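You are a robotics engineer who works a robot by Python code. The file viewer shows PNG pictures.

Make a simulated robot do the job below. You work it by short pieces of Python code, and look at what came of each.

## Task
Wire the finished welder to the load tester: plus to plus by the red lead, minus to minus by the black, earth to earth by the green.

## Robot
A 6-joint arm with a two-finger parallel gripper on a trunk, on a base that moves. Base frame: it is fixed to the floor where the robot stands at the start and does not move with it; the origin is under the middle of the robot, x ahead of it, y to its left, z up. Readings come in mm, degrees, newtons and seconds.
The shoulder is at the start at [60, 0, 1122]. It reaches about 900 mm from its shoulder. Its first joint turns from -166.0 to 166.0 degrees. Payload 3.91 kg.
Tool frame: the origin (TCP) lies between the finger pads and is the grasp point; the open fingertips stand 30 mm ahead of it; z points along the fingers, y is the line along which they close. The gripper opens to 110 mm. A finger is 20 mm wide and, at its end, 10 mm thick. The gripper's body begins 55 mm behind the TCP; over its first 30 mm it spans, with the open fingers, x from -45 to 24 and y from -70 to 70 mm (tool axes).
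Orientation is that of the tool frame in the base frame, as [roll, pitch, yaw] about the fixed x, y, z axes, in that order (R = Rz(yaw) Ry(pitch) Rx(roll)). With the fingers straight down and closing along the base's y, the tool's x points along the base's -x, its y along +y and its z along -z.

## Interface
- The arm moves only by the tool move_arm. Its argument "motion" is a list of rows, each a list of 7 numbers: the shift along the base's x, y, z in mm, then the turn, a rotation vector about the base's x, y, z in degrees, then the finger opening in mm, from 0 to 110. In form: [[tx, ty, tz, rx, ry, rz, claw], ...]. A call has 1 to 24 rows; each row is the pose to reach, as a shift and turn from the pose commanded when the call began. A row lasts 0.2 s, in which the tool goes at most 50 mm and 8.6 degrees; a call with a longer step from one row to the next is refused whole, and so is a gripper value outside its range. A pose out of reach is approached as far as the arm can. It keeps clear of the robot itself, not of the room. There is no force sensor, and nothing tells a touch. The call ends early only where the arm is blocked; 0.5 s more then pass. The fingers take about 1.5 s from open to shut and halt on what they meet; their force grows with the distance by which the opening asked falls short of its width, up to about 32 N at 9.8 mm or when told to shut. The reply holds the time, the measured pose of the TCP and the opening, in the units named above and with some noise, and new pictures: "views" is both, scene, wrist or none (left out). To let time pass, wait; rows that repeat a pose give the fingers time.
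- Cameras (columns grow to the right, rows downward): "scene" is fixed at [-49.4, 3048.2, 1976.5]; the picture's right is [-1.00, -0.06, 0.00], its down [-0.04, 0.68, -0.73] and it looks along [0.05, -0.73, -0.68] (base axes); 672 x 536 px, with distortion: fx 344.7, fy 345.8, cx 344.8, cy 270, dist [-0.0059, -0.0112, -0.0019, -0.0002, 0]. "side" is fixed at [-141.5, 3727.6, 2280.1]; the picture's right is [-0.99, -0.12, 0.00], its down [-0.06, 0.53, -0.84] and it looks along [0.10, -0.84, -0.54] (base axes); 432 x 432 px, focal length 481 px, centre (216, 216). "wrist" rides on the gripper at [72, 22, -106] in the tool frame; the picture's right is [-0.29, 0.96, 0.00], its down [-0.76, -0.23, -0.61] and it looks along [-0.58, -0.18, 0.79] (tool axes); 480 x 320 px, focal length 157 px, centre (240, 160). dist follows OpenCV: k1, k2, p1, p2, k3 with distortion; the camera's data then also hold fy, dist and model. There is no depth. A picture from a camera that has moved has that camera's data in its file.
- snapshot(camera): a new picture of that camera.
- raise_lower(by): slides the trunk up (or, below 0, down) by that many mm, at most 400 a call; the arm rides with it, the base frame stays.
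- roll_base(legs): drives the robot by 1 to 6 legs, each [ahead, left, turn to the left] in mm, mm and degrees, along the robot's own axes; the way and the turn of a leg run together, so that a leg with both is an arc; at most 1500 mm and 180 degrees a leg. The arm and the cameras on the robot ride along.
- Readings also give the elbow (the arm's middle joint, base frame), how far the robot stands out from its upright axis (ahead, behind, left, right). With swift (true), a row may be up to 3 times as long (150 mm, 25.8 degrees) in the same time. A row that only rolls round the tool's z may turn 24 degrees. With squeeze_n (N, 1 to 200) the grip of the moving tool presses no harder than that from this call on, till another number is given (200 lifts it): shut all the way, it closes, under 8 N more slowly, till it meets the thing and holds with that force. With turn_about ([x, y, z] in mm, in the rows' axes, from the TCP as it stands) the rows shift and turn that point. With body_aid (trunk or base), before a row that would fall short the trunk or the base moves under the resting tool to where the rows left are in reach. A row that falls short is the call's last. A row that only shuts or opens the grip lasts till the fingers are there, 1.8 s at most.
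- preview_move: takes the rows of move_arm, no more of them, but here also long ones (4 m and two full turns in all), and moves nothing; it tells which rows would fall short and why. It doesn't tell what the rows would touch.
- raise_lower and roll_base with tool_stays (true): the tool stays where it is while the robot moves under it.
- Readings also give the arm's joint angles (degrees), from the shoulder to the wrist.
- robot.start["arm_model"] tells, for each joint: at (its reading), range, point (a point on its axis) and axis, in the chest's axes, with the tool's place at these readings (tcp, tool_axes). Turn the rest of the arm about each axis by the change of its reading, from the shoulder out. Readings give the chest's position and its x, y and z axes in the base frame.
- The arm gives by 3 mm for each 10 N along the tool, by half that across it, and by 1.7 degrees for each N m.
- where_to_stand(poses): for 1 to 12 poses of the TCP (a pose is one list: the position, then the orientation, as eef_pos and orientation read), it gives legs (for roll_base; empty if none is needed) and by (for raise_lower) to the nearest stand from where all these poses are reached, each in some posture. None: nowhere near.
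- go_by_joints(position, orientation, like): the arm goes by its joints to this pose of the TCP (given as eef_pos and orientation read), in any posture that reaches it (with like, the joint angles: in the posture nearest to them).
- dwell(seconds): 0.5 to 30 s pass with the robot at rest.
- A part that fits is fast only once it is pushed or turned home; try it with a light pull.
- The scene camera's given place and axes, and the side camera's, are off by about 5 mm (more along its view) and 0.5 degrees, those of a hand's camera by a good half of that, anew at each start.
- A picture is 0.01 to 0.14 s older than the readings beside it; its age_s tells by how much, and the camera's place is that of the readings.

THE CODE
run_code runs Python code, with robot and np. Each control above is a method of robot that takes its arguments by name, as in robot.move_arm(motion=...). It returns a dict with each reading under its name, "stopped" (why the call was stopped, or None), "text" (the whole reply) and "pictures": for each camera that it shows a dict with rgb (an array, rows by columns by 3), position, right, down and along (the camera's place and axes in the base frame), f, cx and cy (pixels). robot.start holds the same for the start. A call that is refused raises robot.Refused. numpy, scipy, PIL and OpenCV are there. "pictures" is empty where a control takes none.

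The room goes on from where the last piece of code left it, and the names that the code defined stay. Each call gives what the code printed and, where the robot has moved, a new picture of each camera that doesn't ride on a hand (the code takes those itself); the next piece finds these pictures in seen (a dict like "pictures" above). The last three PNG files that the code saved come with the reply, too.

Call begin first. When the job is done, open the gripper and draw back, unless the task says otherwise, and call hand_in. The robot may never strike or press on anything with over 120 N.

Request:
begin()

```text
The code runs in /workdir/runs/start0.
time: 0.0
eef_pos: [177.0, 276.1, 1269.3]
orientation: [179.9, 0.0, -179.9]
gripper_width: 110.1
joint angles: [-67.0, -1.4, 0.0, 88.1, 0.0, 93.3, 67.0]
elbow: [45.5, -36.4, 1486.8]
trunk travel left (down, up): [-562.0, 28.0]
robot x, y, heading: [-0.9, -0.8, 0.1]
stands out: [296.0, 296.0, 345.0, 296.0]
chest position: [-0.5, 1.5, 1121.3]
chest axes: [[1.0, 0.0, 0.0001], [0.0, 1.0, -0.0008], [-0.0001, 0.0008, 1.0]]
at 0 s; pictures: scene, side
```

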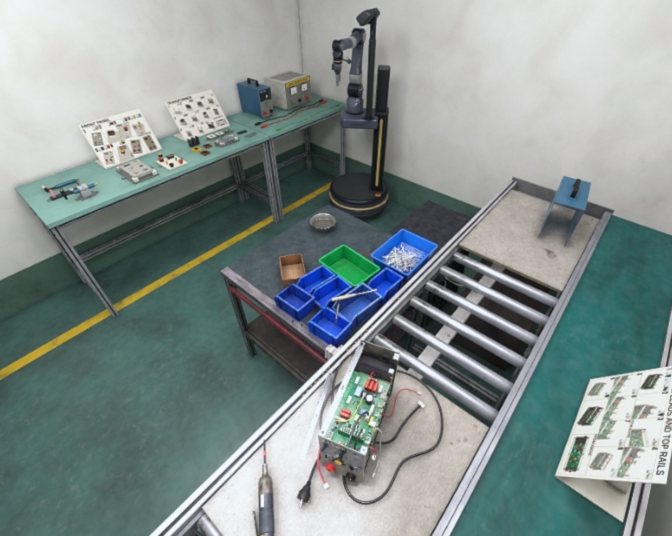

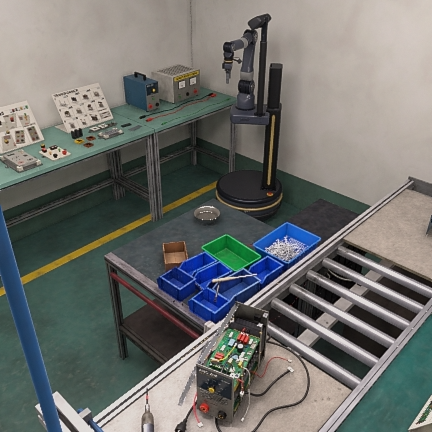

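```python
from PIL import Image
import cv2
print(robot.start.keys())
print(robot.start['arm_model'])
def save(p,name,scale=1,crop=None):
    a=p['rgb'] if isinstance(p,dict) else p
    im=Image.fromarray(a)
    if crop: im=im.crop(crop)
    im=im.resize((int(im.width*scale),int(im.height*scale)),Image.BICUBIC)
    im.save(name)
r=robot.snapshot(camera='wrist'); print(r['text']); print({k:v for k,v in r['pictures']['wrist'].items() if k!='rgb'})
save(r['pictures']['wrist'],'w.png',2)
save(robot.start['pictures']['scene'],'s.png',5,(200,0,420,180))
save(robot.start['pictures']['side'],'d.png',6,(100,10,300,170))
```

```text
dict_keys(['stopped', 'text', 'time', 'eef_pos', 'orientation', 'gripper_width', 'joint angles', 'elbow', 'trunk travel left (down, up)', 'robot x, y, heading', 'stands out', 'chest position', 'chest axes', 'pictures', 'arm_model'])
{'at': [-66.96, -1.43, 0.0, 88.12, 0.0, 93.31, 66.96], 'range': [[-164.0, 164.0], [-84.0, 118.0], [0.0, 0.0], [2.0, 152.0], [-164.0, 164.0], [-115.0, 115.0], [-172.0, 172.0]], 'point': [[60.1, -0.8, -165.5], [60.1, -0.9, 0.2], [59.1, -3.5, 109.3], [44.9, -37.2, 363.3], [87.6, 63.2, 339.6], [176.8, 273.1, 352.9], [176.8, 273.2, 282.9]], 'axis': [[-0.0001, 0.0008, -1.0], [-0.9202, 0.3913, 0.0004], [0.0, 0.0, 0.0], [-0.9202, 0.3913, 0.0004], [0.3907, 0.9187, 0.0584], [-0.9202, 0.3913, 0.0004], [-0.0001, 0.0008, -1.0]], 'slides': [False, False, False, False, False, False, False], 'tcp': [176.8, 273.3, 147.9], 'tool_axes': [[-1.0, 0.0, 0.0001], [0.0, 1.0, 0.0008], [-0.0001, 0.0008, -1.0]]}
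taken
{'position': array([ 103.7,  296.6, 1377.8]), 'right': array([0.2898, 0.9571, 0.    ]), 'down': array([ 0.759 , -0.2299,  0.609 ]), 'along': array([ 0.5829, -0.1765, -0.7932]), 'f': 156.9, 'cx': 240.0, 'cy': 160.0, 'age_s': 0.111}
at 0 s; pictures: w.png, s.png, d.png
```

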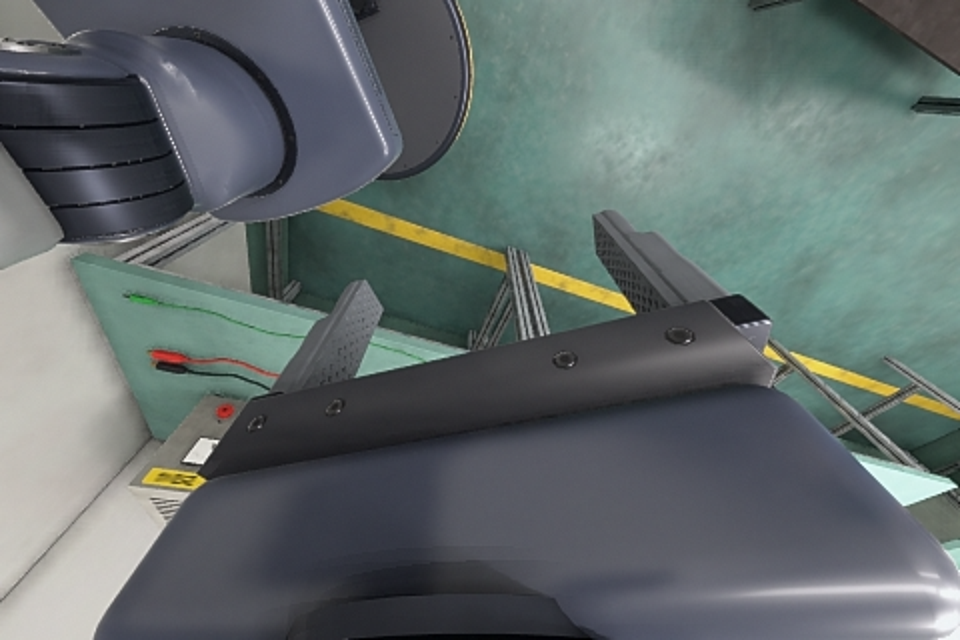

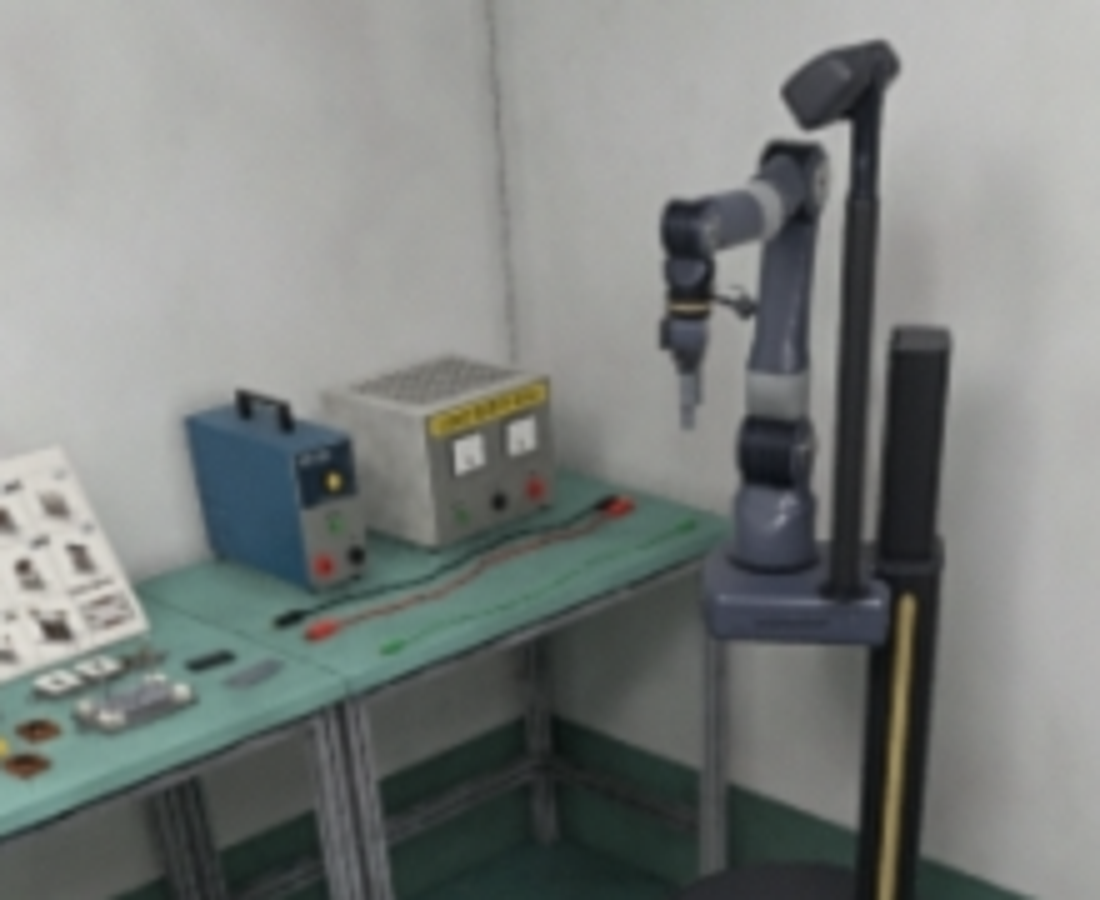

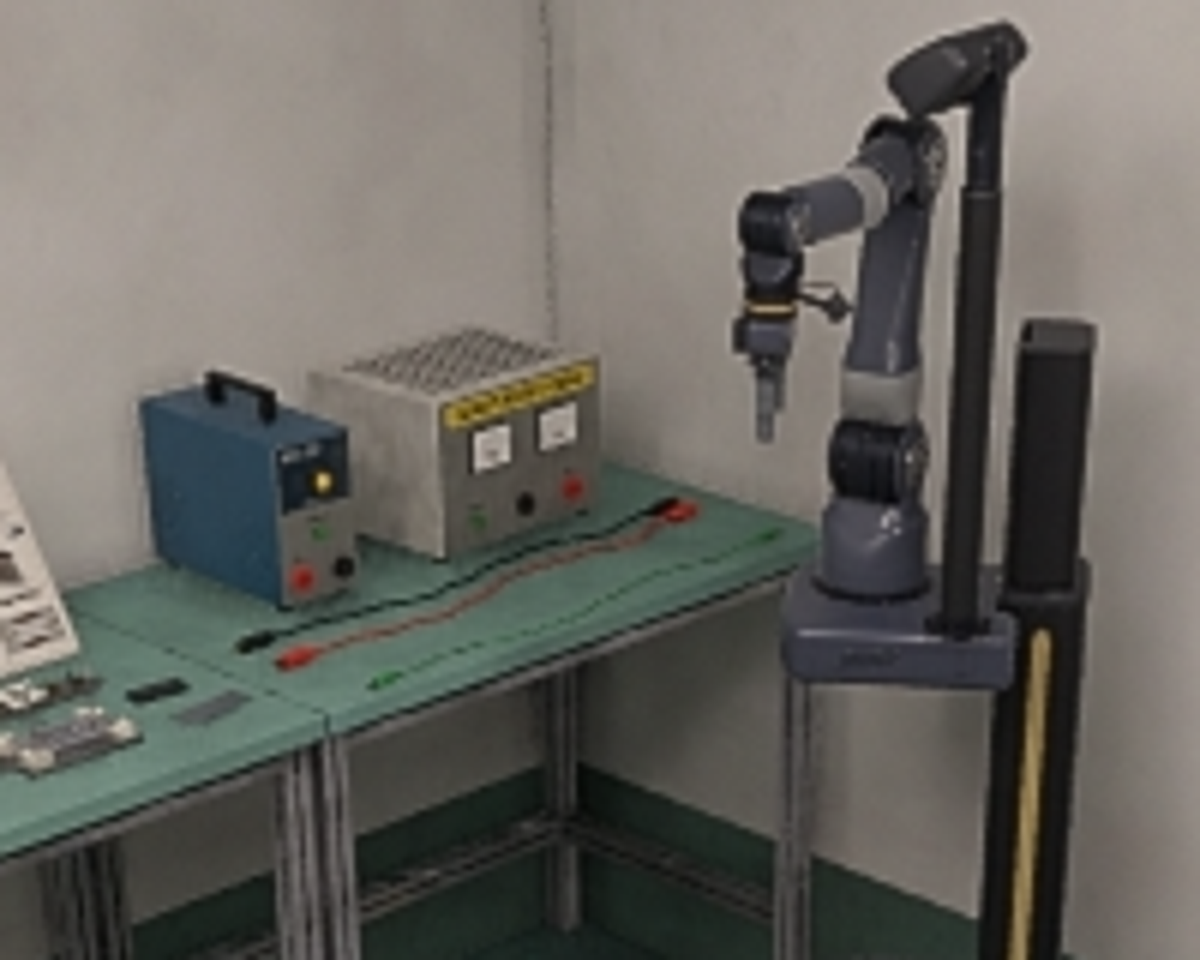

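```python
from scipy.spatial.transform import Rotation as Rot
np.set_printoptions(precision=1,suppress=True,linewidth=150)
S0=robot.start['pictures']['scene'];D0=robot.start['pictures']['side']
print({k:v for k,v in S0.items() if k!='rgb'});print({k:v for k,v in D0.items() if k!='rgb'})
def ray(p,u,v):
    if 'dist' in p:
        K=np.array([[p['f'],0,p['cx']],[0,p.get('fy',p['f']),p['cy']],[0,0,1]])
        x,y=cv2.undistortPoints(np.array([[[u,v]]],float),K,np.array(p['dist'],float))[0,0]
    else:
        x=(u-p['cx'])/p['f'];y=(v-p['cy'])/p['f']
    d=np.array(p['right'])*x+np.array(p['down'])*y+np.array(p['along'])
    return np.array(p['position'],float),d/np.linalg.norm(d)
def proj(p,X):
    X=np.array(X,float)-p['position']
    z=X@p['along']
    return np.stack([p['cx']+p['f']*(X@p['right'])/z,p['cy']+p['f']*(X@p['down'])/z],-1)
def onz(p,u,v,z):
    o,d=ray(p,u,v);return o+d*(z-o[2])/d[2]
def tri(obs):
    A=np.zeros((3,3));b=np.zeros(3)
    for p,u,v in obs:
        o,d=ray(p,u,v);M=np.eye(3)-np.outer(d,d);A+=M;b+=M@o
    X=np.linalg.solve(A,b)
    return X,[np.round(proj(p,X)-[u,v],1) for p,u,v in obs]
s=lambda u,v:(S0,200+u/5,v/5)
d=lambda u,v:(D0,100+u/6,10+v/6)
for n,a,b in [('wred',(323,566),(302,579)),('wblk',(356,554),(344,567)),('tred',(535,489),(572,488)),('tblk',(499,501),(526,503)),('bench',(348,686),(328,720)),('redL',(320,629),(298,657)),('redR',(618,508),(680,512)),('grL',(392,648),(382,682)),('grR',(688,525),(768,536))]:
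    print(n,tri([s(*a),d(*b)]))
for z in [750,800,850,900]:
    print(z,[onz(*s(*a),z) for a in [(348,686),(728,522),(320,629),(618,508)]],onz(S0,49,228,z))
```

```text
{'position': array([ -49.4, 3048.2, 1976.5]), 'right': array([-1. , -0.1,  0. ]), 'down': array([-0. ,  0.7, -0.7]), 'along': array([ 0. , -0.7, -0.7]), 'f': 344.7, 'cx': 344.8, 'cy': 270.0, 'fy': 345.8, 'dist': array([-0., -0., -0., -0.,  0.]), 'model': 'radial', 'age_s': 0.095}
{'position': array([-141.5, 3727.6, 2280.1]), 'right': array([-1. , -0.1,  0. ]), 'down': array([-0.1,  0.5, -0.8]), 'along': array([ 0.1, -0.8, -0.5]), 'f': 481.0, 'cx': 216.0, 'cy': 216.0, 'age_s': 0.093}
wred (array([834.3,  24.6, 932.9]), [array([0.1, 0.3]), array([-0.2,  0.2])])
wblk (array([776.3,  16.9, 950.3]), [array([0.1, 0.5]), array([-0.1,  0.1])])
tred (array([ 549.5, -524.2,  895.6]), [array([0.2, 0.6]), array([-0.2,  0. ])])
tblk (array([ 594.6, -376.6,  918.2]), [array([0.2, 0.5]), array([-0.2,  0.1])])
bench (array([728.7, 348.3, 862.8]), [array([ 0. , -0.1]), array([-0.1,  0.6])])
redL (array([768.1, 322.3, 938.8]), [array([0. , 0.4]), array([-0.1,  0.1])])
redR (array([ 398.3, -623. ,  832.4]), [array([0.3, 0.7]), array([-0.4, -0. ])])
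grL (array([698.4, 161.6, 847.1]), [array([-0. ,  0.6]), array([-0., -0.])])
grR (array([ 251.7, -541. ,  828.3]), [array([0.2, 0.7]), array([-0.2, -0.1])])
750 [array([805. ,  87.6, 750. ]), array([ 191.2, -812.5,  750. ]), array([ 916.2, -169.1,  750. ]), array([ 434.3, -887.3,  750. ])] [1839.6 1493.9  750. ]
800 [array([770.1, 208.3, 800. ]), array([ 181.4, -655.1,  800. ]), array([876.8, -38. , 800. ]), array([ 414.5, -726.8,  800. ])] [1762.6 1557.3  800. ]
850 [array([735.3, 329. , 850. ]), array([ 171.6, -497.8,  850. ]), array([837.5,  93.2, 850. ]), array([ 394.8, -566.4,  850. ])] [1685.6 1620.6  850. ]
900 [array([700.5, 449.7, 900. ]), array([ 161.8, -340.4,  900. ]), array([798.1, 224.4, 900. ]), array([ 375.1, -406. ,  900. ])] [1608.6 1684.   900. ]
at 0 s; pictures: none, as the robot has not moved
```

```python
r=robot.roll_base(legs=[[0,0,-34],[0,170,0]]);print(r['text'])
```

```text
time: 3.4
eef_pos: [394.9, 272.0, 1268.8]
orientation: [-179.9, 0.1, 146.1]
gripper_width: 110.1
joint angles: [-67.0, -1.4, 0.0, 88.1, 0.0, 93.3, 67.0]
elbow: [116.1, 87.6, 1486.9]
trunk travel left (down, up): [-562.0, 28.0]
robot x, y, heading: [98.2, 147.8, -34.0]
stands out: [296.0, 296.0, 346.0, 296.0]
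chest position: [95.8, 142.5, 1121.9]
chest axes: [[0.83, -0.5578, 0.0001], [0.5578, 0.83, -0.0009], [0.0004, 0.0008, 1.0]]
at 3 s; pictures: scene, side
```

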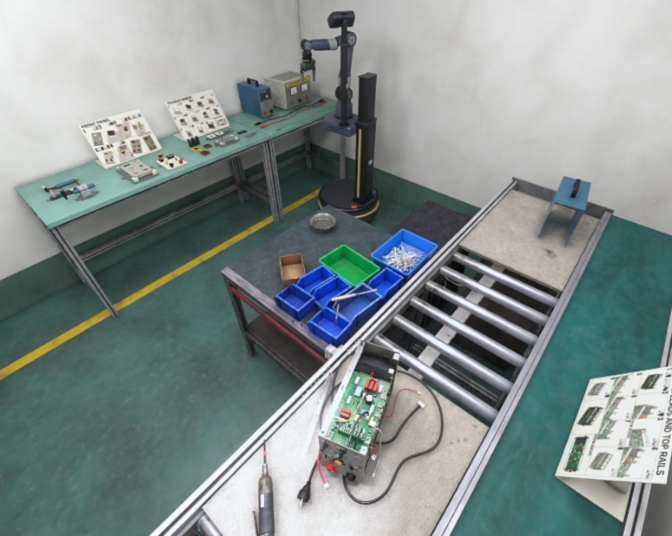

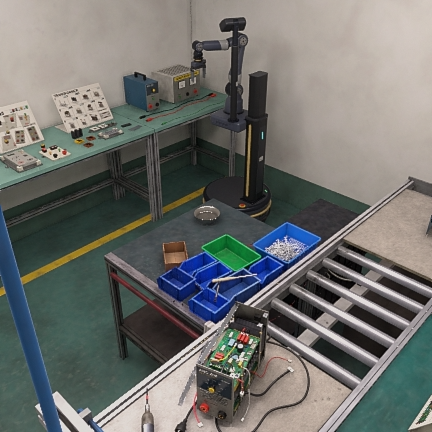

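```python
import time
RW=Rot.from_euler('z',-34,degrees=True).as_matrix()  # W->base
def toW(x): return RW.T@np.array(x,float)
def toB(x): return RW@np.array(x,float)
def poseW(r):
    return toW(r['eef_pos']), RW.T@Rot.from_euler('xyz',r['orientation'],degrees=True).as_matrix()
def rot(ax,deg):
    ax=np.array({'x':[1,0,0],'y':[0,1,0],'z':[0,0,1]}[ax] if isinstance(ax,str) else ax,float)
    return Rot.from_rotvec(ax/np.linalg.norm(ax)*np.radians(deg)).as_matrix()
RD=np.diag([-1.,1,-1])
def ori(yaw=0,tilt=0,roll=0):
    # tilt>0: fingers lean forward (+u); roll about u
    return rot('z',yaw)@rot('x',roll)@rot('y',-tilt)@RD
class St: pass
C=St(); C.p,C.R=poseW(r); C.g=110; C.last=r
def sync(r=None):
    r=r or robot.dwell(seconds=0.5); C.p,C.R=poseW(r); C.last=r
def rows_for(path,step=30,ang=6,p0=None,R0=None,g0=None):
    p0=C.p if p0 is None else p0; R0=C.R if R0 is None else R0; g0=C.g if g0 is None else g0
    out=[]
    for p,R,g in path:
        p=np.array(p,float)
        rv=Rot.from_matrix(R@R0.T).as_rotvec()
        n=max(1,int(np.ceil(np.linalg.norm(p-p0)/step)),int(np.ceil(np.degrees(np.linalg.norm(rv))/ang)))
        for i in range(1,n+1):
            t=i/n
            out.append((p0+(p-p0)*t,Rot.from_rotvec(rv*t).as_matrix()@R0,g))
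        p0,R0,g0=p,R,g
    return out
def mk(chunk):
    return [[*map(float,toB(p-C.p)),*map(float,toB(np.degrees(Rot.from_matrix(R@C.R.T).as_rotvec()))),float(g)] for p,R,g in chunk]
def run(rows,quiet=False,**kw):
    for i in range(0,len(rows),24):
        ch=rows[i:i+24]
        r=robot.move_arm(motion=mk(ch),views='none',**kw); C.last=r
        C.p,C.R,C.g=ch[-1]
        if r['stopped']:
            print('STOPPED',r['text']); C.p,C.R=poseW(r); raise RuntimeError('stopped')
    if not quiet: rep()
    return r
def rep(r=None):
    r=r or C.last
    p,R=poseW(r)
    print('t',r['time'],'p',p,'err',p-C.p,'rerr',np.degrees(Rot.from_matrix(R@C.R.T).as_rotvec()),'g',r['gripper_width'],'J',r['joint angles'])
def go(p=None,R=None,g=None,step=30,ang=6,quiet=False,**kw):
    p=C.p if p is None else np.array(p,float);R=C.R if R is None else R;g=C.g if g is None else g
    return run(rows_for([(p,R,g)],step,ang),quiet,**kw)
def prev(path,n=24):
    rows=rows_for(path,1e9,1e9)
    print(robot.preview_move(motion=mk(rows))['text'])
PICS={}
def camW(p):
    q=dict(p)
    for k in ['position','right','down','along']: q[k]=toW(p[k])
    return q
def snap(name=None,cam='wrist',n=1):
    ps=[robot.snapshot(camera=cam)['pictures'][cam] for i in range(n)]
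    q=camW(ps[-1])
    if n>1:
        q['rgb']=np.mean([p['rgb'] for p in ps],0).round().astype(np.uint8)
        for k in ['position','right','down','along']: q[k]=toW(np.mean([p[k] for p in ps],0))
    q['tp'],q['tR']=poseW(C.last)
    if name: PICS[name]=q
    return q
print(C.p,C.R)
prev([([470,170,1200],ori(0,15),110)])
go([470,170,1200],ori(0,15))
a=snap('o1');save(a,'w.png',2.5)
```

```text
[ 175.3  446.3 1268.8] [[-1. -0.  0.]
 [-0.  1. -0.]
 [-0. -0. -1.]]
every row is in reach
t 6.8 p [ 470.7  170.  1199.6] err [ 0.7 -0.  -0.4] rerr [ 0.   0.1 -0.2] g 110.1 J [0.5, 9.6, 0.0, 90.2, 0.2, 65.2, -0.2]
at 7 s; pictures: scene, side, w.png
```

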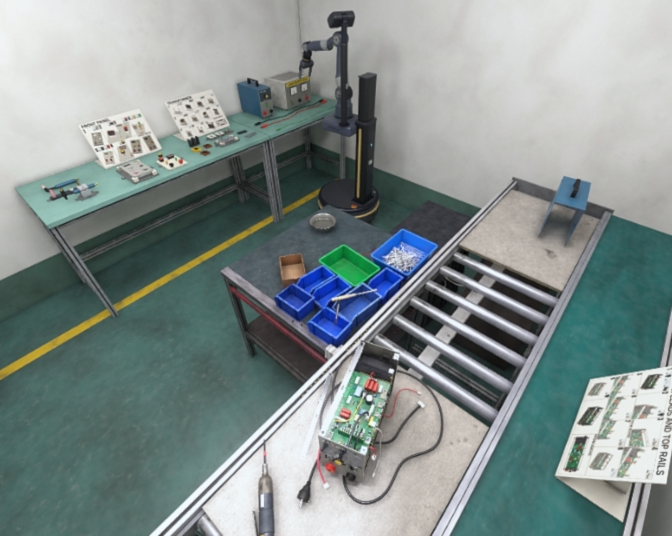

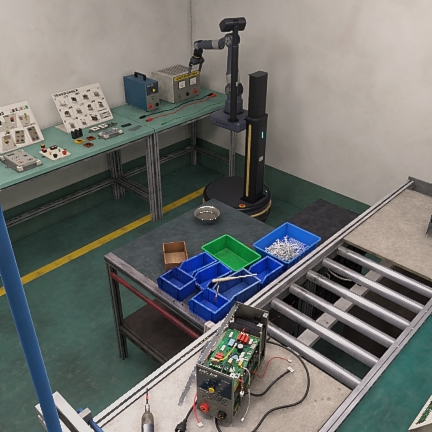

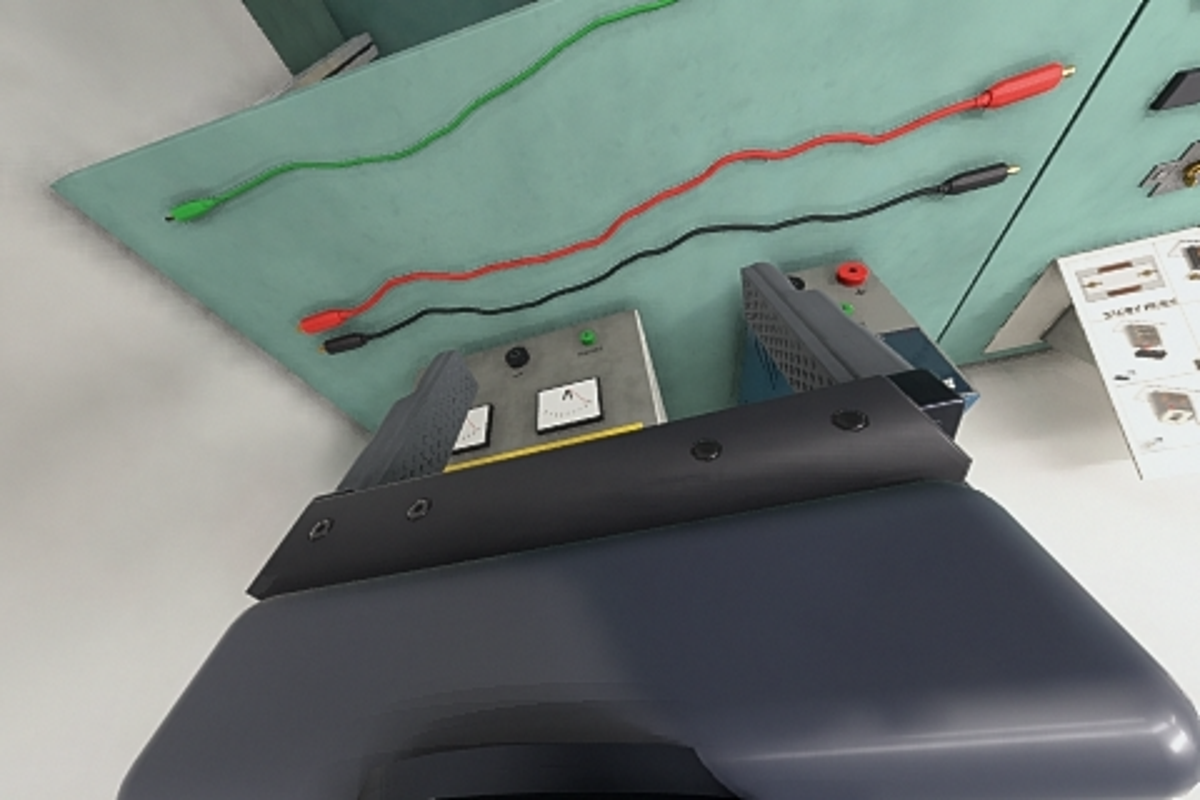

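```python
go([480,420,1120],ori(0,15))
a=snap('o2');save(a,'w2.png',2.5)
go([480,-50,1120],ori(0,15))
a=snap('o3');save(a,'w3.png',2.5)
```

```text
t 9.9 p [ 480.4  419.4 1122.3] err [ 0.4 -0.6  2.3] rerr [-0.1  0.1 -0.2] g 110.1 J [-33.9, 26.6, 0.0, 83.0, -9.7, 58.2, 38.5]
t 14.1 p [ 481.   -50.1 1120.9] err [ 1.  -0.1  0.9] rerr [ 0.   0.1 -0.2] g 110.1 J [31.2, 24.7, 0.0, 85.7, 9.1, 57.0, -35.1]
at 14 s; pictures: scene, side, w2.png, w3.png
```

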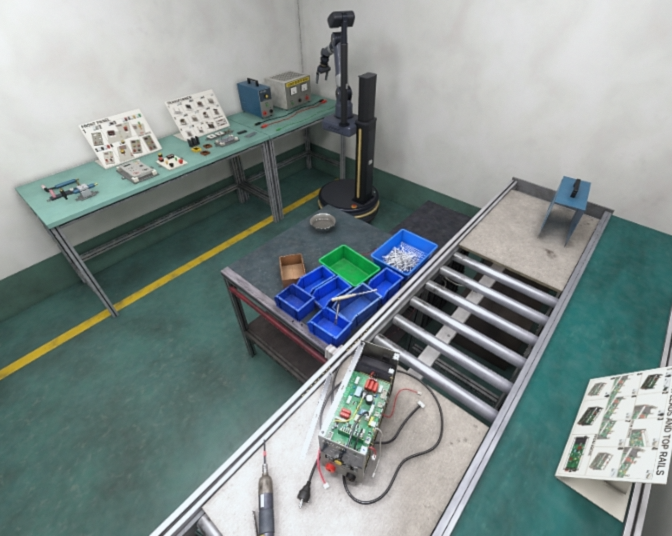

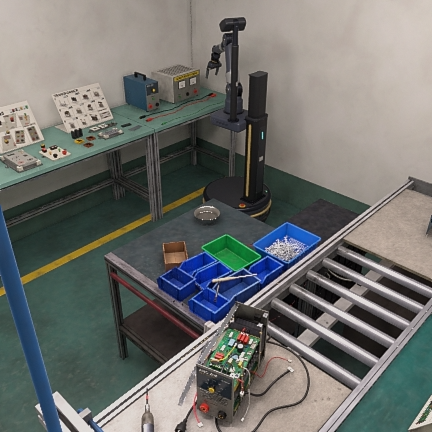

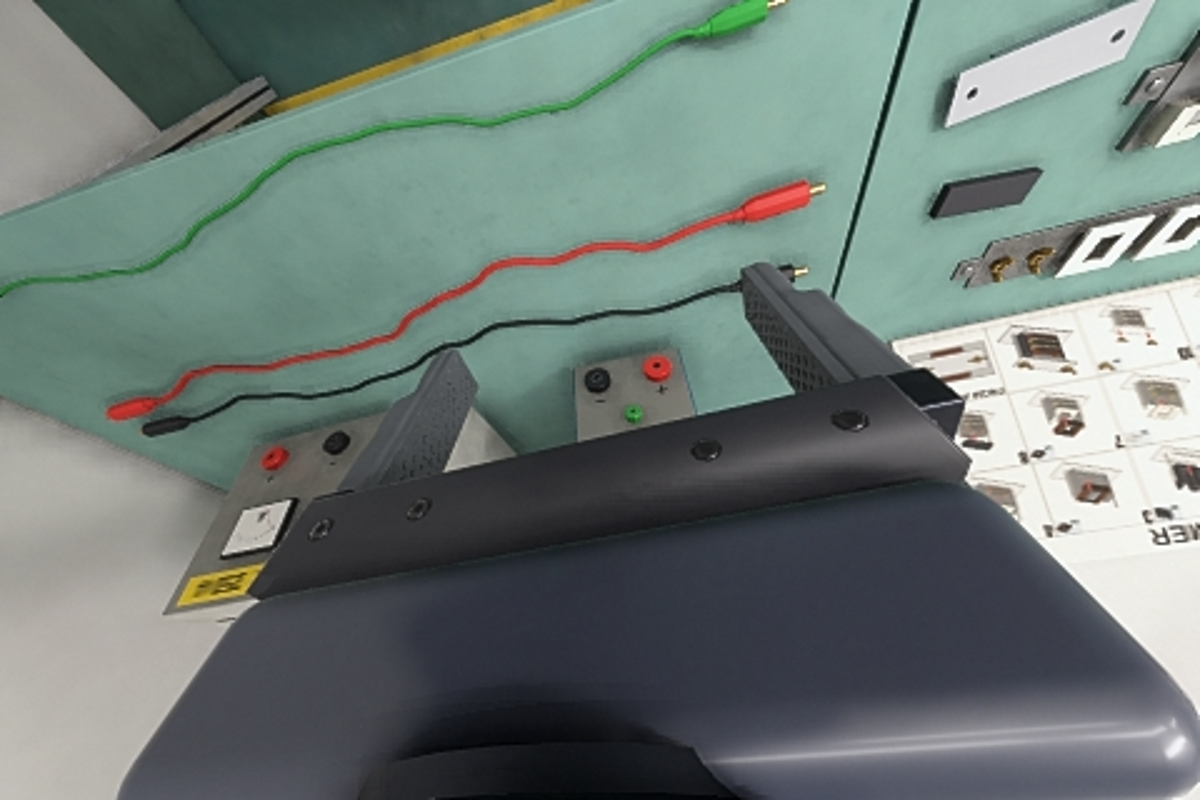

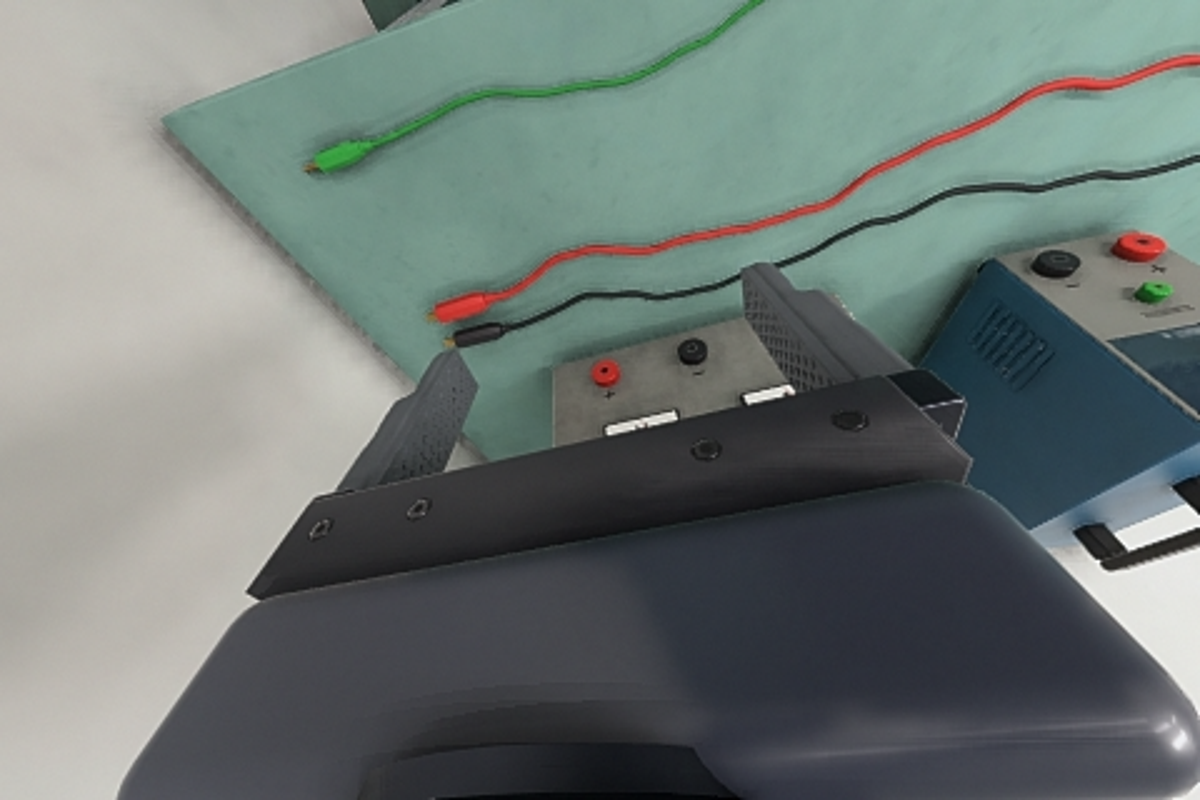

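```python
def ob(n,u,v,s=2.5): return (PICS[n],u/s-0.5,v/s-0.5)
T={
'wred':[ob('o1',851,270),ob('o2',658,367),ob('o3',1143,241)],
'wblk':[ob('o2',597,379),ob('o3',1059,259)],
'wgrn':[ob('o1',847,308),ob('o2',633,413),ob('o3',1157,290)],
'tred':[ob('o2',272,457),ob('o3',605,371)],
'tblk':[ob('o1',516,354),ob('o2',335,440),ob('o3',693,349)],
'redLtip':[ob('o1',1075,70),ob('o2',826,187)],
'redLback':[ob('o1',990,98),ob('o2',745,213)],
'blkLtip':[ob('o1',1019,169),ob('o2',807,271)],
'grnRtip':[ob('o1',166,218),ob('o3',305,169)],
'redRback':[ob('o1',345,316),ob('o2',155,403),ob('o3',485,300)],
'corner':[ob('o1',50,184),ob('o3',162,118)],
}
for k,v in T.items(): print(k,*tri(v))
def ortho(p,O,ex,ey,w,h,res=0.5):
    O,ex,ey=map(lambda a:np.array(a,float),(O,ex,ey))
    xs=(np.arange(int(w/res))+.5)*res-w/2;ys=(np.arange(int(h/res))+.5)*res-h/2
    X=O+xs[None,:,None]*ex+ys[:,None,None]*ey
    uv=proj(p,X).astype(np.float32)
    return cv2.remap(p['rgb'],uv[...,0]-PO,uv[...,1]-PO,cv2.INTER_CUBIC)
PO=0.0
```

```text
wred [729.7 432.4 895.3] [array([0.3, 0. ]), array([-0.2, -0.3]), array([-0.3,  0.3])]
wblk [723.3 360.1 896.5] [array([-0. , -0.1]), array([0. , 0.1])]
wgrn [727.3 397.3 955.7] [array([-1.1,  0.3]), array([0.5, 0.2]), array([ 1.2, -0.6])]
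tred [707.4 -97.1 903.7] [array([0.1, 0.2]), array([-0.1, -0.2])]
tblk [709.    3.3 902. ] [array([ 0.1, -0. ]), array([0.1, 0.5]), array([-0.2, -0.5])]
redLtip [596.8 613.9 859.4] [array([-0.1, -0.5]), array([0.1, 0.5])]
redLback [595.9 543.3 861.6] [array([-0.1, -0.4]), array([0.1, 0.4])]
blkLtip [681.5 606.5 862. ] [array([-0.2, -0.4]), array([0.2, 0.4])]
grnRtip [ 448.3 -265.9  853.7] [array([0.3, 0.3]), array([-0.3, -0.4])]
redRback [ 608.8 -198.3  852.3] [array([-0.4, -0.2]), array([0.4, 0.1]), array([0.2, 0. ])]
corner [ 392.4 -337.4  845.8] [array([0.1, 0.1]), array([-0.2, -0.2])]
at 14 s; pictures: none, as the robot has not moved
```

```python
def view(p,target,fov=40,size=900,up=(0,0,1)):
    # upright virtual view centred on a W point
    a=np.array(target,float)-p['position'];D=np.linalg.norm(a);a/=D
    rt=np.cross(a,up);rt/=np.linalg.norm(rt);dn=np.cross(a,rt)
    w=2*D*np.tan(np.radians(fov/2))
    return ortho(p,target,rt,dn,w,w*0.75,w/size)
prev([([600,-50,1000],ori(0,40),110),([655,-50,920],ori(0,45),110)])
go([600,-50,1000],ori(0,40))
go([650,-60,920],ori(0,45),step=20)
a=snap('t1',n=4);save(a,'w.png',2.5)
save(ortho(a,[708,-45,910],[0,-1,0],[0,0,-1],240,140,0.2),'v.png')
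```

```text
every row is in reach
t 15.8 p [ 601.8  -50.6 1001. ] err [ 1.8 -0.6  1. ] rerr [-0.1 -0.   0. ] g 110.1 J [28.5, 44.3, 0.0, 87.2, 57.0, 21.3, -77.7]
t 17.3 p [651.1 -60.3 920.4] err [ 1.1 -0.3  0.4] rerr [-0.  0. -0.] g 110.1 J [27.6, 59.1, 0.0, 78.5, 87.7, 19.1, -107.8]
at 17 s; pictures: scene, side, w.png, v.png
```

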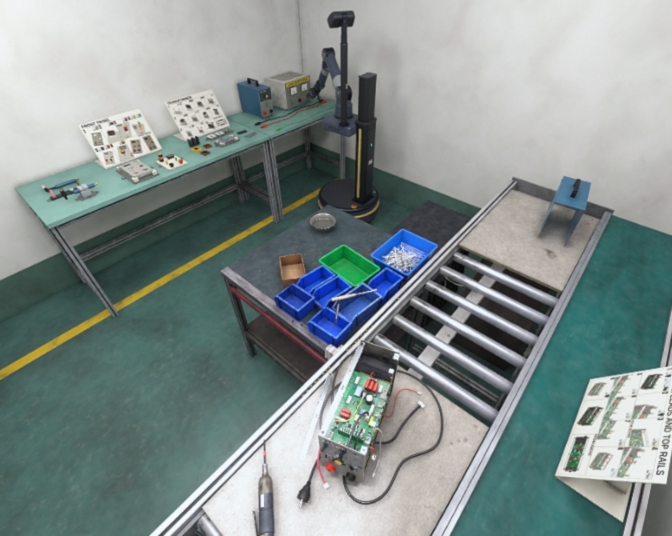

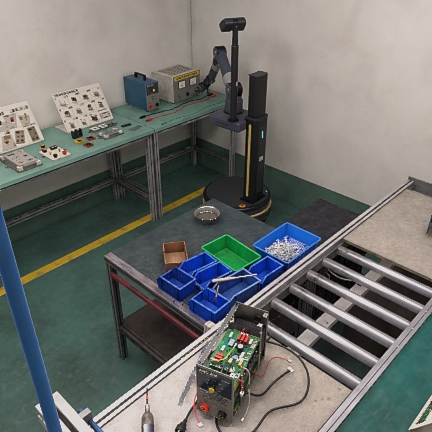

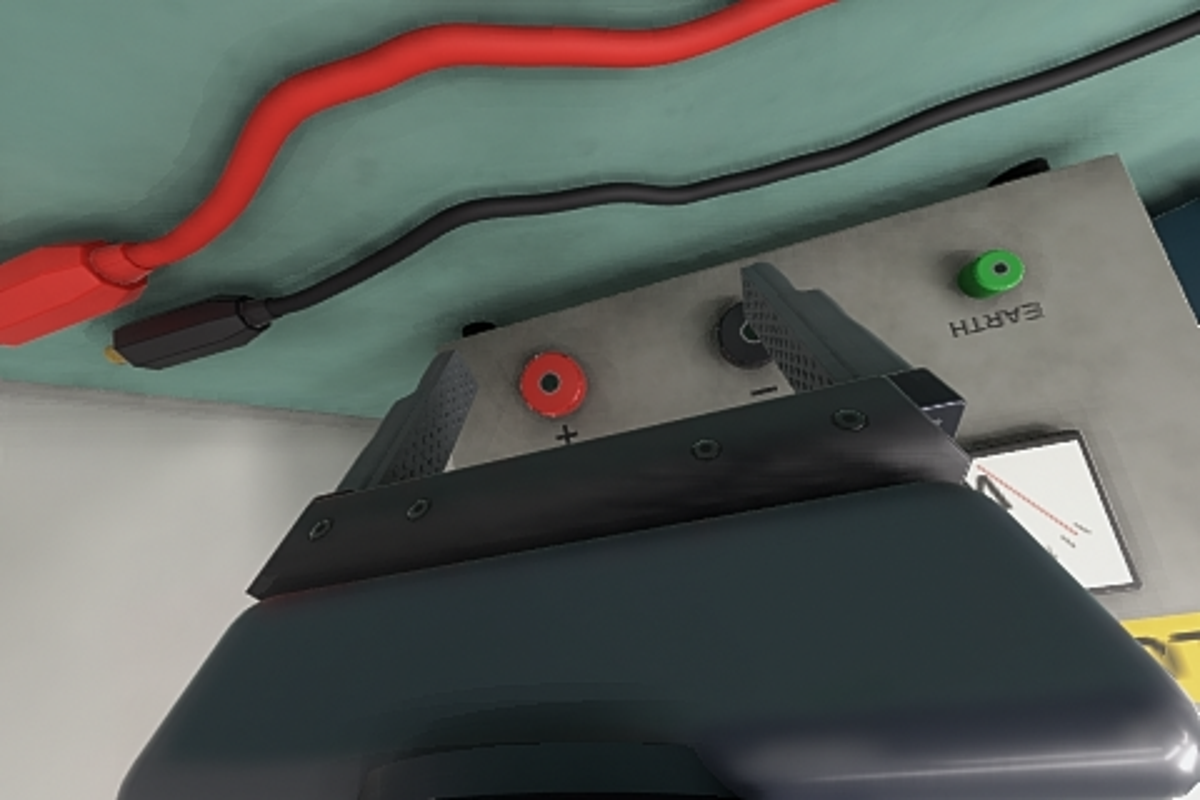

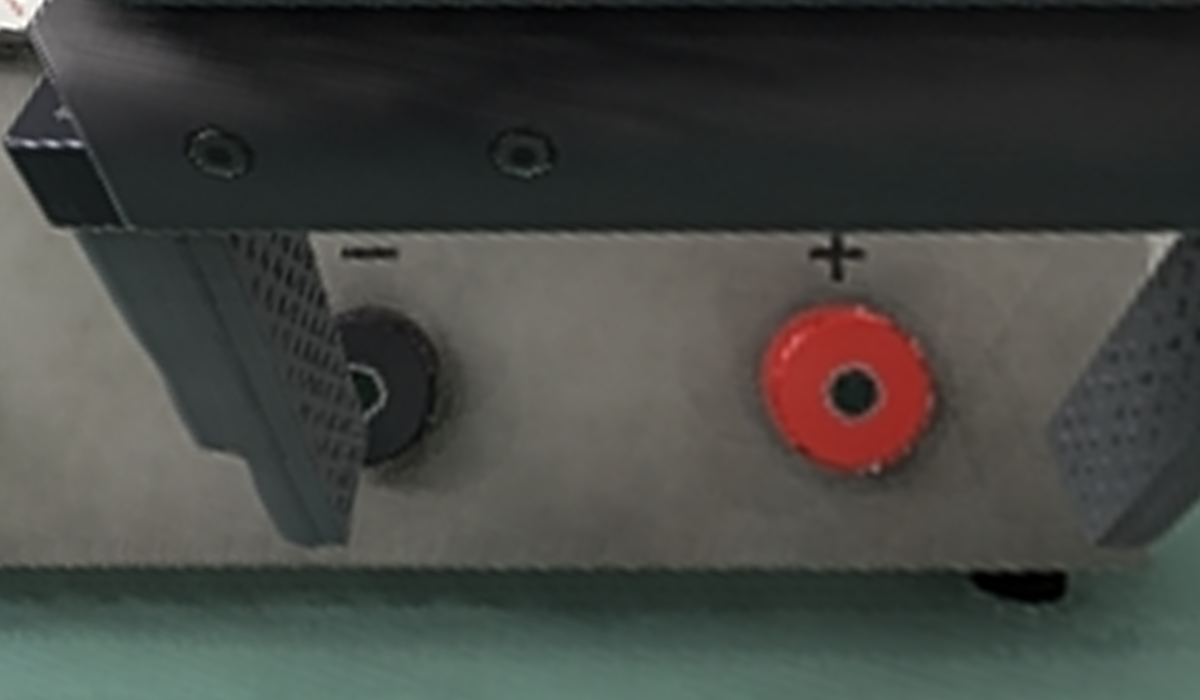

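```python
for i in range(4):
    r=robot.snapshot(camera='wrist');p=r['pictures']['wrist'];print(list(r.keys()),p['position'],np.array2string(p['along'],precision=4))
go([645,20,920],ori(0,45),step=20);snap('t2',n=4)
go([640,90,930],ori(0,35),step=20);snap('t3',n=4)
go([630,60,960],ori(-35,25),step=20);snap('t4',n=4)
go([630,-40,960],ori(-35,25),step=20);snap('t5',n=4)
go([630,-70,950],ori(0,20),step=20);snap('t6',n=4)
go([630,-50,960],ori(35,25),step=20);snap('t7',n=4)
go([630,50,960],ori(35,25),step=20);snap('t8',n=4)
def sheet(ims,cols,name):
    h,w=ims[0].shape[:2];rows=-(-len(ims)//cols)
    out=np.zeros((rows*h,cols*w,3),np.uint8)
    for i,m in enumerate(ims): out[i//cols*h:i//cols*h+h,i%cols*w:i%cols*w+w]=m
    Image.fromarray(out).save(name)
sheet([PICS['t%d'%i]['rgb'] for i in range(1,9)],3,'sh.png')
```

```text
['stopped', 'text', 'taken', 'pictures'] [ 412.3 -324.7  945.5] [ 0.7075 -0.6901 -0.1526]
['stopped', 'text', 'taken', 'pictures'] [ 412.3 -324.7  945.5] [ 0.7075 -0.6901 -0.1526]
['stopped', 'text', 'taken', 'pictures'] [ 412.3 -324.7  945.5] [ 0.7075 -0.6901 -0.1526]
['stopped', 'text', 'taken', 'pictures'] [ 412.3 -324.7  945.5] [ 0.7075 -0.6901 -0.1526]
t 18.9 p [645.7  19.8 921.5] err [ 0.7 -0.2  1.5] rerr [-0.1 -0.   0. ] g 110.1 J [19.0, 55.9, 0.0, 86.6, 113.7, 14.5, -128.1]
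t 20.8 p [641.6  89.1 930.2] err [ 1.6 -0.9  0.2] rerr [ 0.3 -0.   0. ] g 110.1 J [10.2, 52.0, 0.0, 86.2, 40.3, 9.4, -48.1]
t 22.7 p [630.2  59.6 961.9] err [ 0.2 -0.4  1.9] rerr [-0.2  0.2 -0.1] g 110.1 J [7.1, 49.8, 0.0, 78.6, -22.9, 31.3, 45.7]
t 24.2 p [631.3 -40.7 960.8] err [ 1.3 -0.7  0.8] rerr [-0.2  0.2 -0. ] g 110.1 J [18.0, 52.4, 0.0, 73.3, -14.3, 31.1, 27.8]
t 25.9 p [630.8 -71.3 951.4] err [ 0.8 -1.3  1.4] rerr [ 0.5  0.1 -0.1] g 110.1 J [26.0, 56.6, 0.0, 65.3, 13.6, 40.8, -34.6]
t 27.5 p [631.3 -50.5 960.3] err [ 1.3 -0.5  0.3] rerr [ 0.2 -0.1  0. ] g 110.1 J [28.7, 57.8, 0.0, 62.3, 29.0, 51.8, -80.1]
t 28.9 p [629.6  49.8 960.7] err [-0.4 -0.2  0.7] rerr [-0.1  0.  -0.1] g 110.1 J [19.1, 52.6, 0.0, 73.1, 30.0, 43.0, -74.1]
at 29 s; pictures: scene, side, sh.png
```

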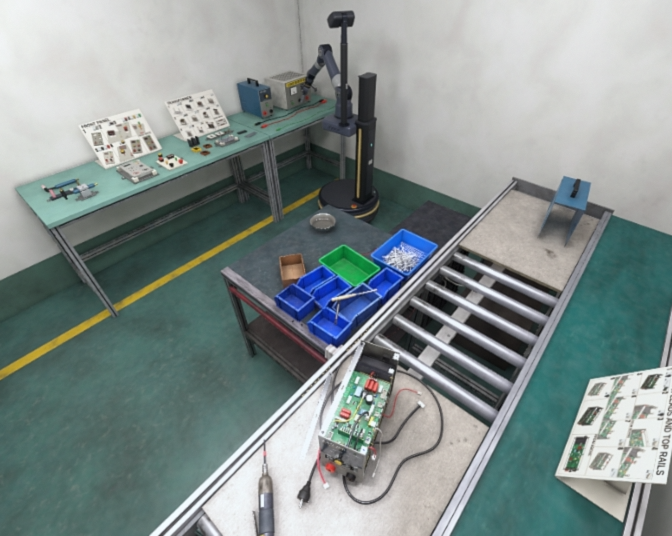

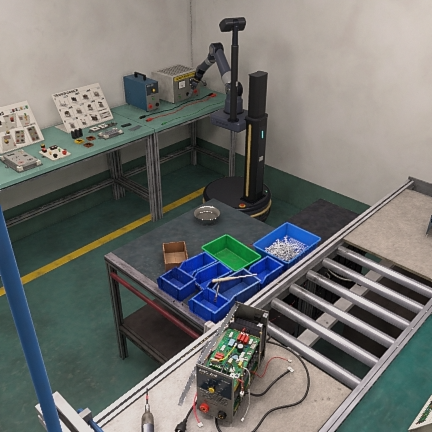

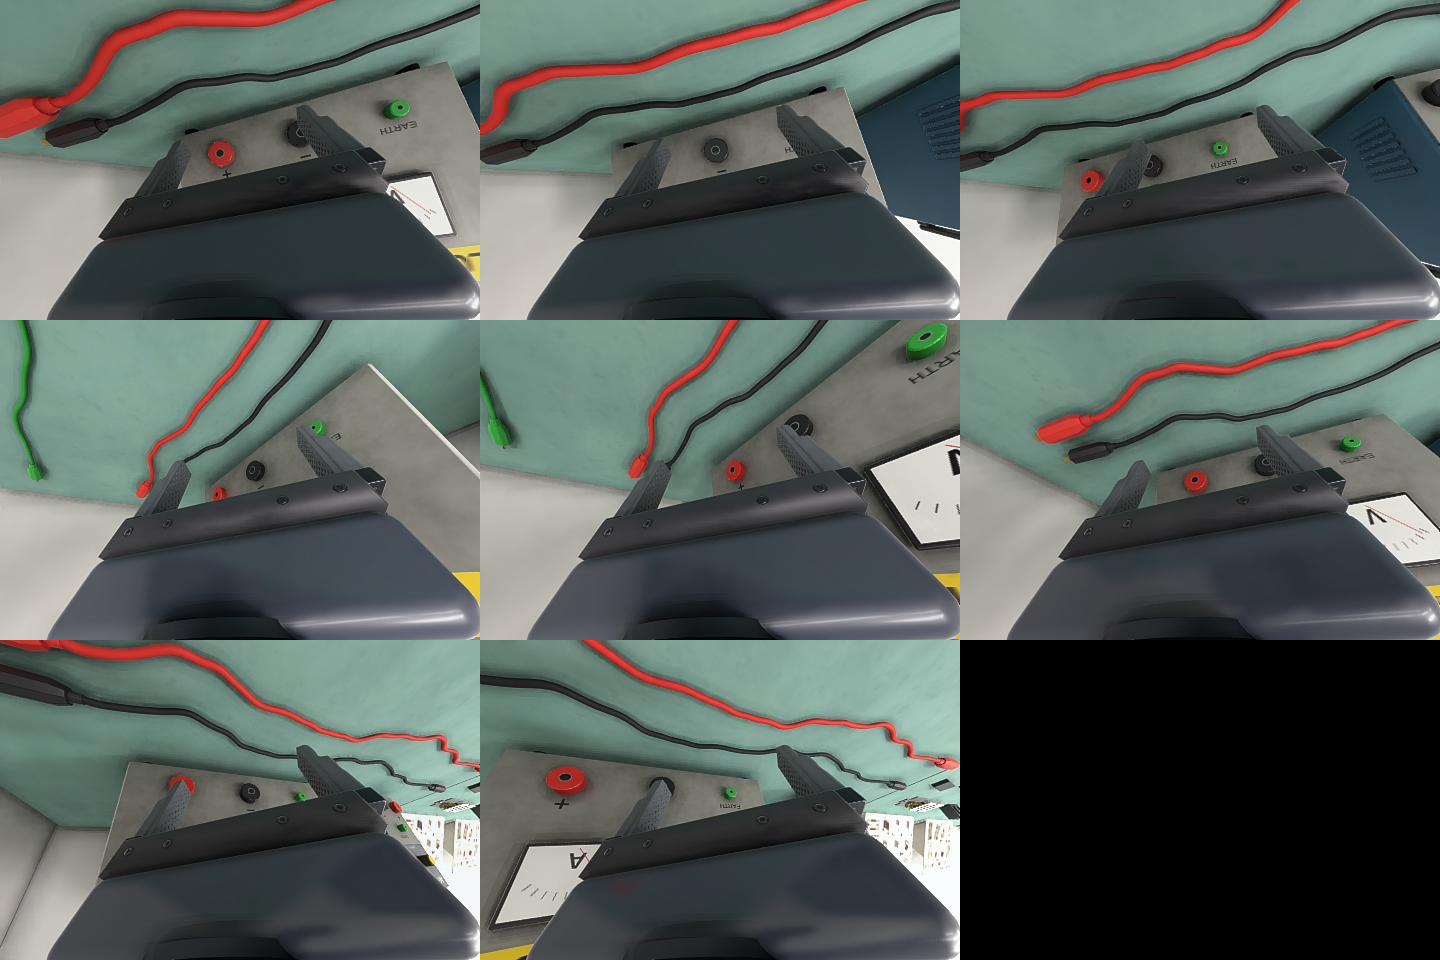

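```python
def snap(name=None,cam='wrist',n=1):
    ps=[];rs=[]
    for i in range(n):
        rs.append(robot.dwell(seconds=0.5)); ps.append(robot.snapshot(camera=cam)['pictures'][cam])
    C.last=rs[-1]
    q=dict(ps[-1])
    q['rgb']=np.mean([p['rgb'] for p in ps],0).round().astype(np.uint8)
    for k in ['position','right','down','along']: q[k]=toW(np.mean([p[k] for p in ps],0))
    q['sd']=np.std([p['position'] for p in ps],0)
    q['tp']=np.mean([poseW(r)[0] for r in rs],0); q['tR']=Rot.from_matrix([poseW(r)[1] for r in rs]).mean().as_matrix()
    q['g']=np.mean([r['gripper_width'] for r in rs])
    if name: PICS[name]=q
    return q
go([600,200,1000],ori(0,20))
go([630,390,960],ori(0,20),step=25);a=snap('w1',n=4);print(a['sd'],a['tp']-C.p)
go([655,390,935],ori(0,35),step=20);a=snap('w2',n=4);print(a['sd'],a['tp']-C.p)
go([655,395,975],ori(0,35),step=20);a=snap('w3',n=4)
go([645,360,980],ori(35,25),step=20);a=snap('w4',n=4)
go([645,310,980],ori(25,25),step=20);a=snap('w5',n=4)
go([645,440,980],ori(-30,25),step=20);a=snap('w6',n=4)
go([645,340,970],ori(-30,20),step=20);a=snap('w7',n=4)
go([645,500,970],ori(0,30),step=20);a=snap('w8',n=4)
sheet([PICS['w%d'%i]['rgb'] for i in range(1,9)],3,'sh.png')
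save(ortho(PICS['w3'],[727,397,930],[0,-1,0],[0,0,-1],200,160,0.2),'v.png')
```

```text
t 30.5 p [ 600.7  200.5 1002.4] err [0.7 0.5 2.4] rerr [-0.2 -0.2 -0.3] g 110.1 J [-3.5, 41.0, 0.0, 85.0, -2.6, 34.0, 5.7]
t 33.0 p [631.7 389.3 960.4] err [ 1.7 -0.7  0.4] rerr [-0.1 -0.1 -0.1] g 110.1 J [-23.4, 54.2, 0.0, 68.3, -12.6, 39.7, 32.1]
[0. 0. 0.] [ 1.6 -0.7  0.5]
t 36.0 p [655.4 388.3 934.2] err [ 0.4 -1.7 -0.8] rerr [ 0.1 -0.  -0.1] g 110.1 J [-24.3, 57.0, 0.0, 73.6, -40.3, 21.7, 58.8]
[0.2 0.1 0. ] [ 0.4 -1.8 -0.5]
t 39.0 p [655.1 394.2 976. ] err [ 0.1 -0.8  1. ] rerr [ 0.  -0.  -0.2] g 110.1 J [-24.9, 52.9, 0.0, 72.9, -34.2, 25.8, 52.6]
t 42.9 p [645.4 359.3 981. ] err [ 0.4 -0.7  1. ] rerr [-0.2  0.1  0.3] g 110.1 J [-14.9, 51.2, 0.0, 71.3, 14.7, 34.8, -30.7]
t 46.5 p [645.3 310.2 981.2] err [0.3 0.2 1.2] rerr [-0.1 -0.  -0. ] g 110.1 J [-11.2, 49.3, 0.0, 75.2, 11.1, 31.5, -22.0]
t 51.0 p [645.4 438.9 981.5] err [ 0.4 -1.1  1.5] rerr [-0.   0.4 -0.1] g 110.1 J [-31.2, 60.2, 0.0, 53.1, -26.1, 57.1, 73.9]
t 54.7 p [644.5 339.4 971.4] err [-0.5 -0.6  1.4] rerr [ 0.1 -0.   0.1] g 110.1 J [-21.0, 55.1, 0.0, 64.2, -20.3, 49.5, 62.7]
t 58.9 p [646.7 499.7 970.6] err [ 1.7 -0.3  0.6] rerr [ 0.2 -0.   0.1] g 110.1 J [-33.9, 59.7, 0.0, 57.8, -25.6, 39.6, 50.5]
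at 61 s; pictures: scene, side, sh.png, v.png
```

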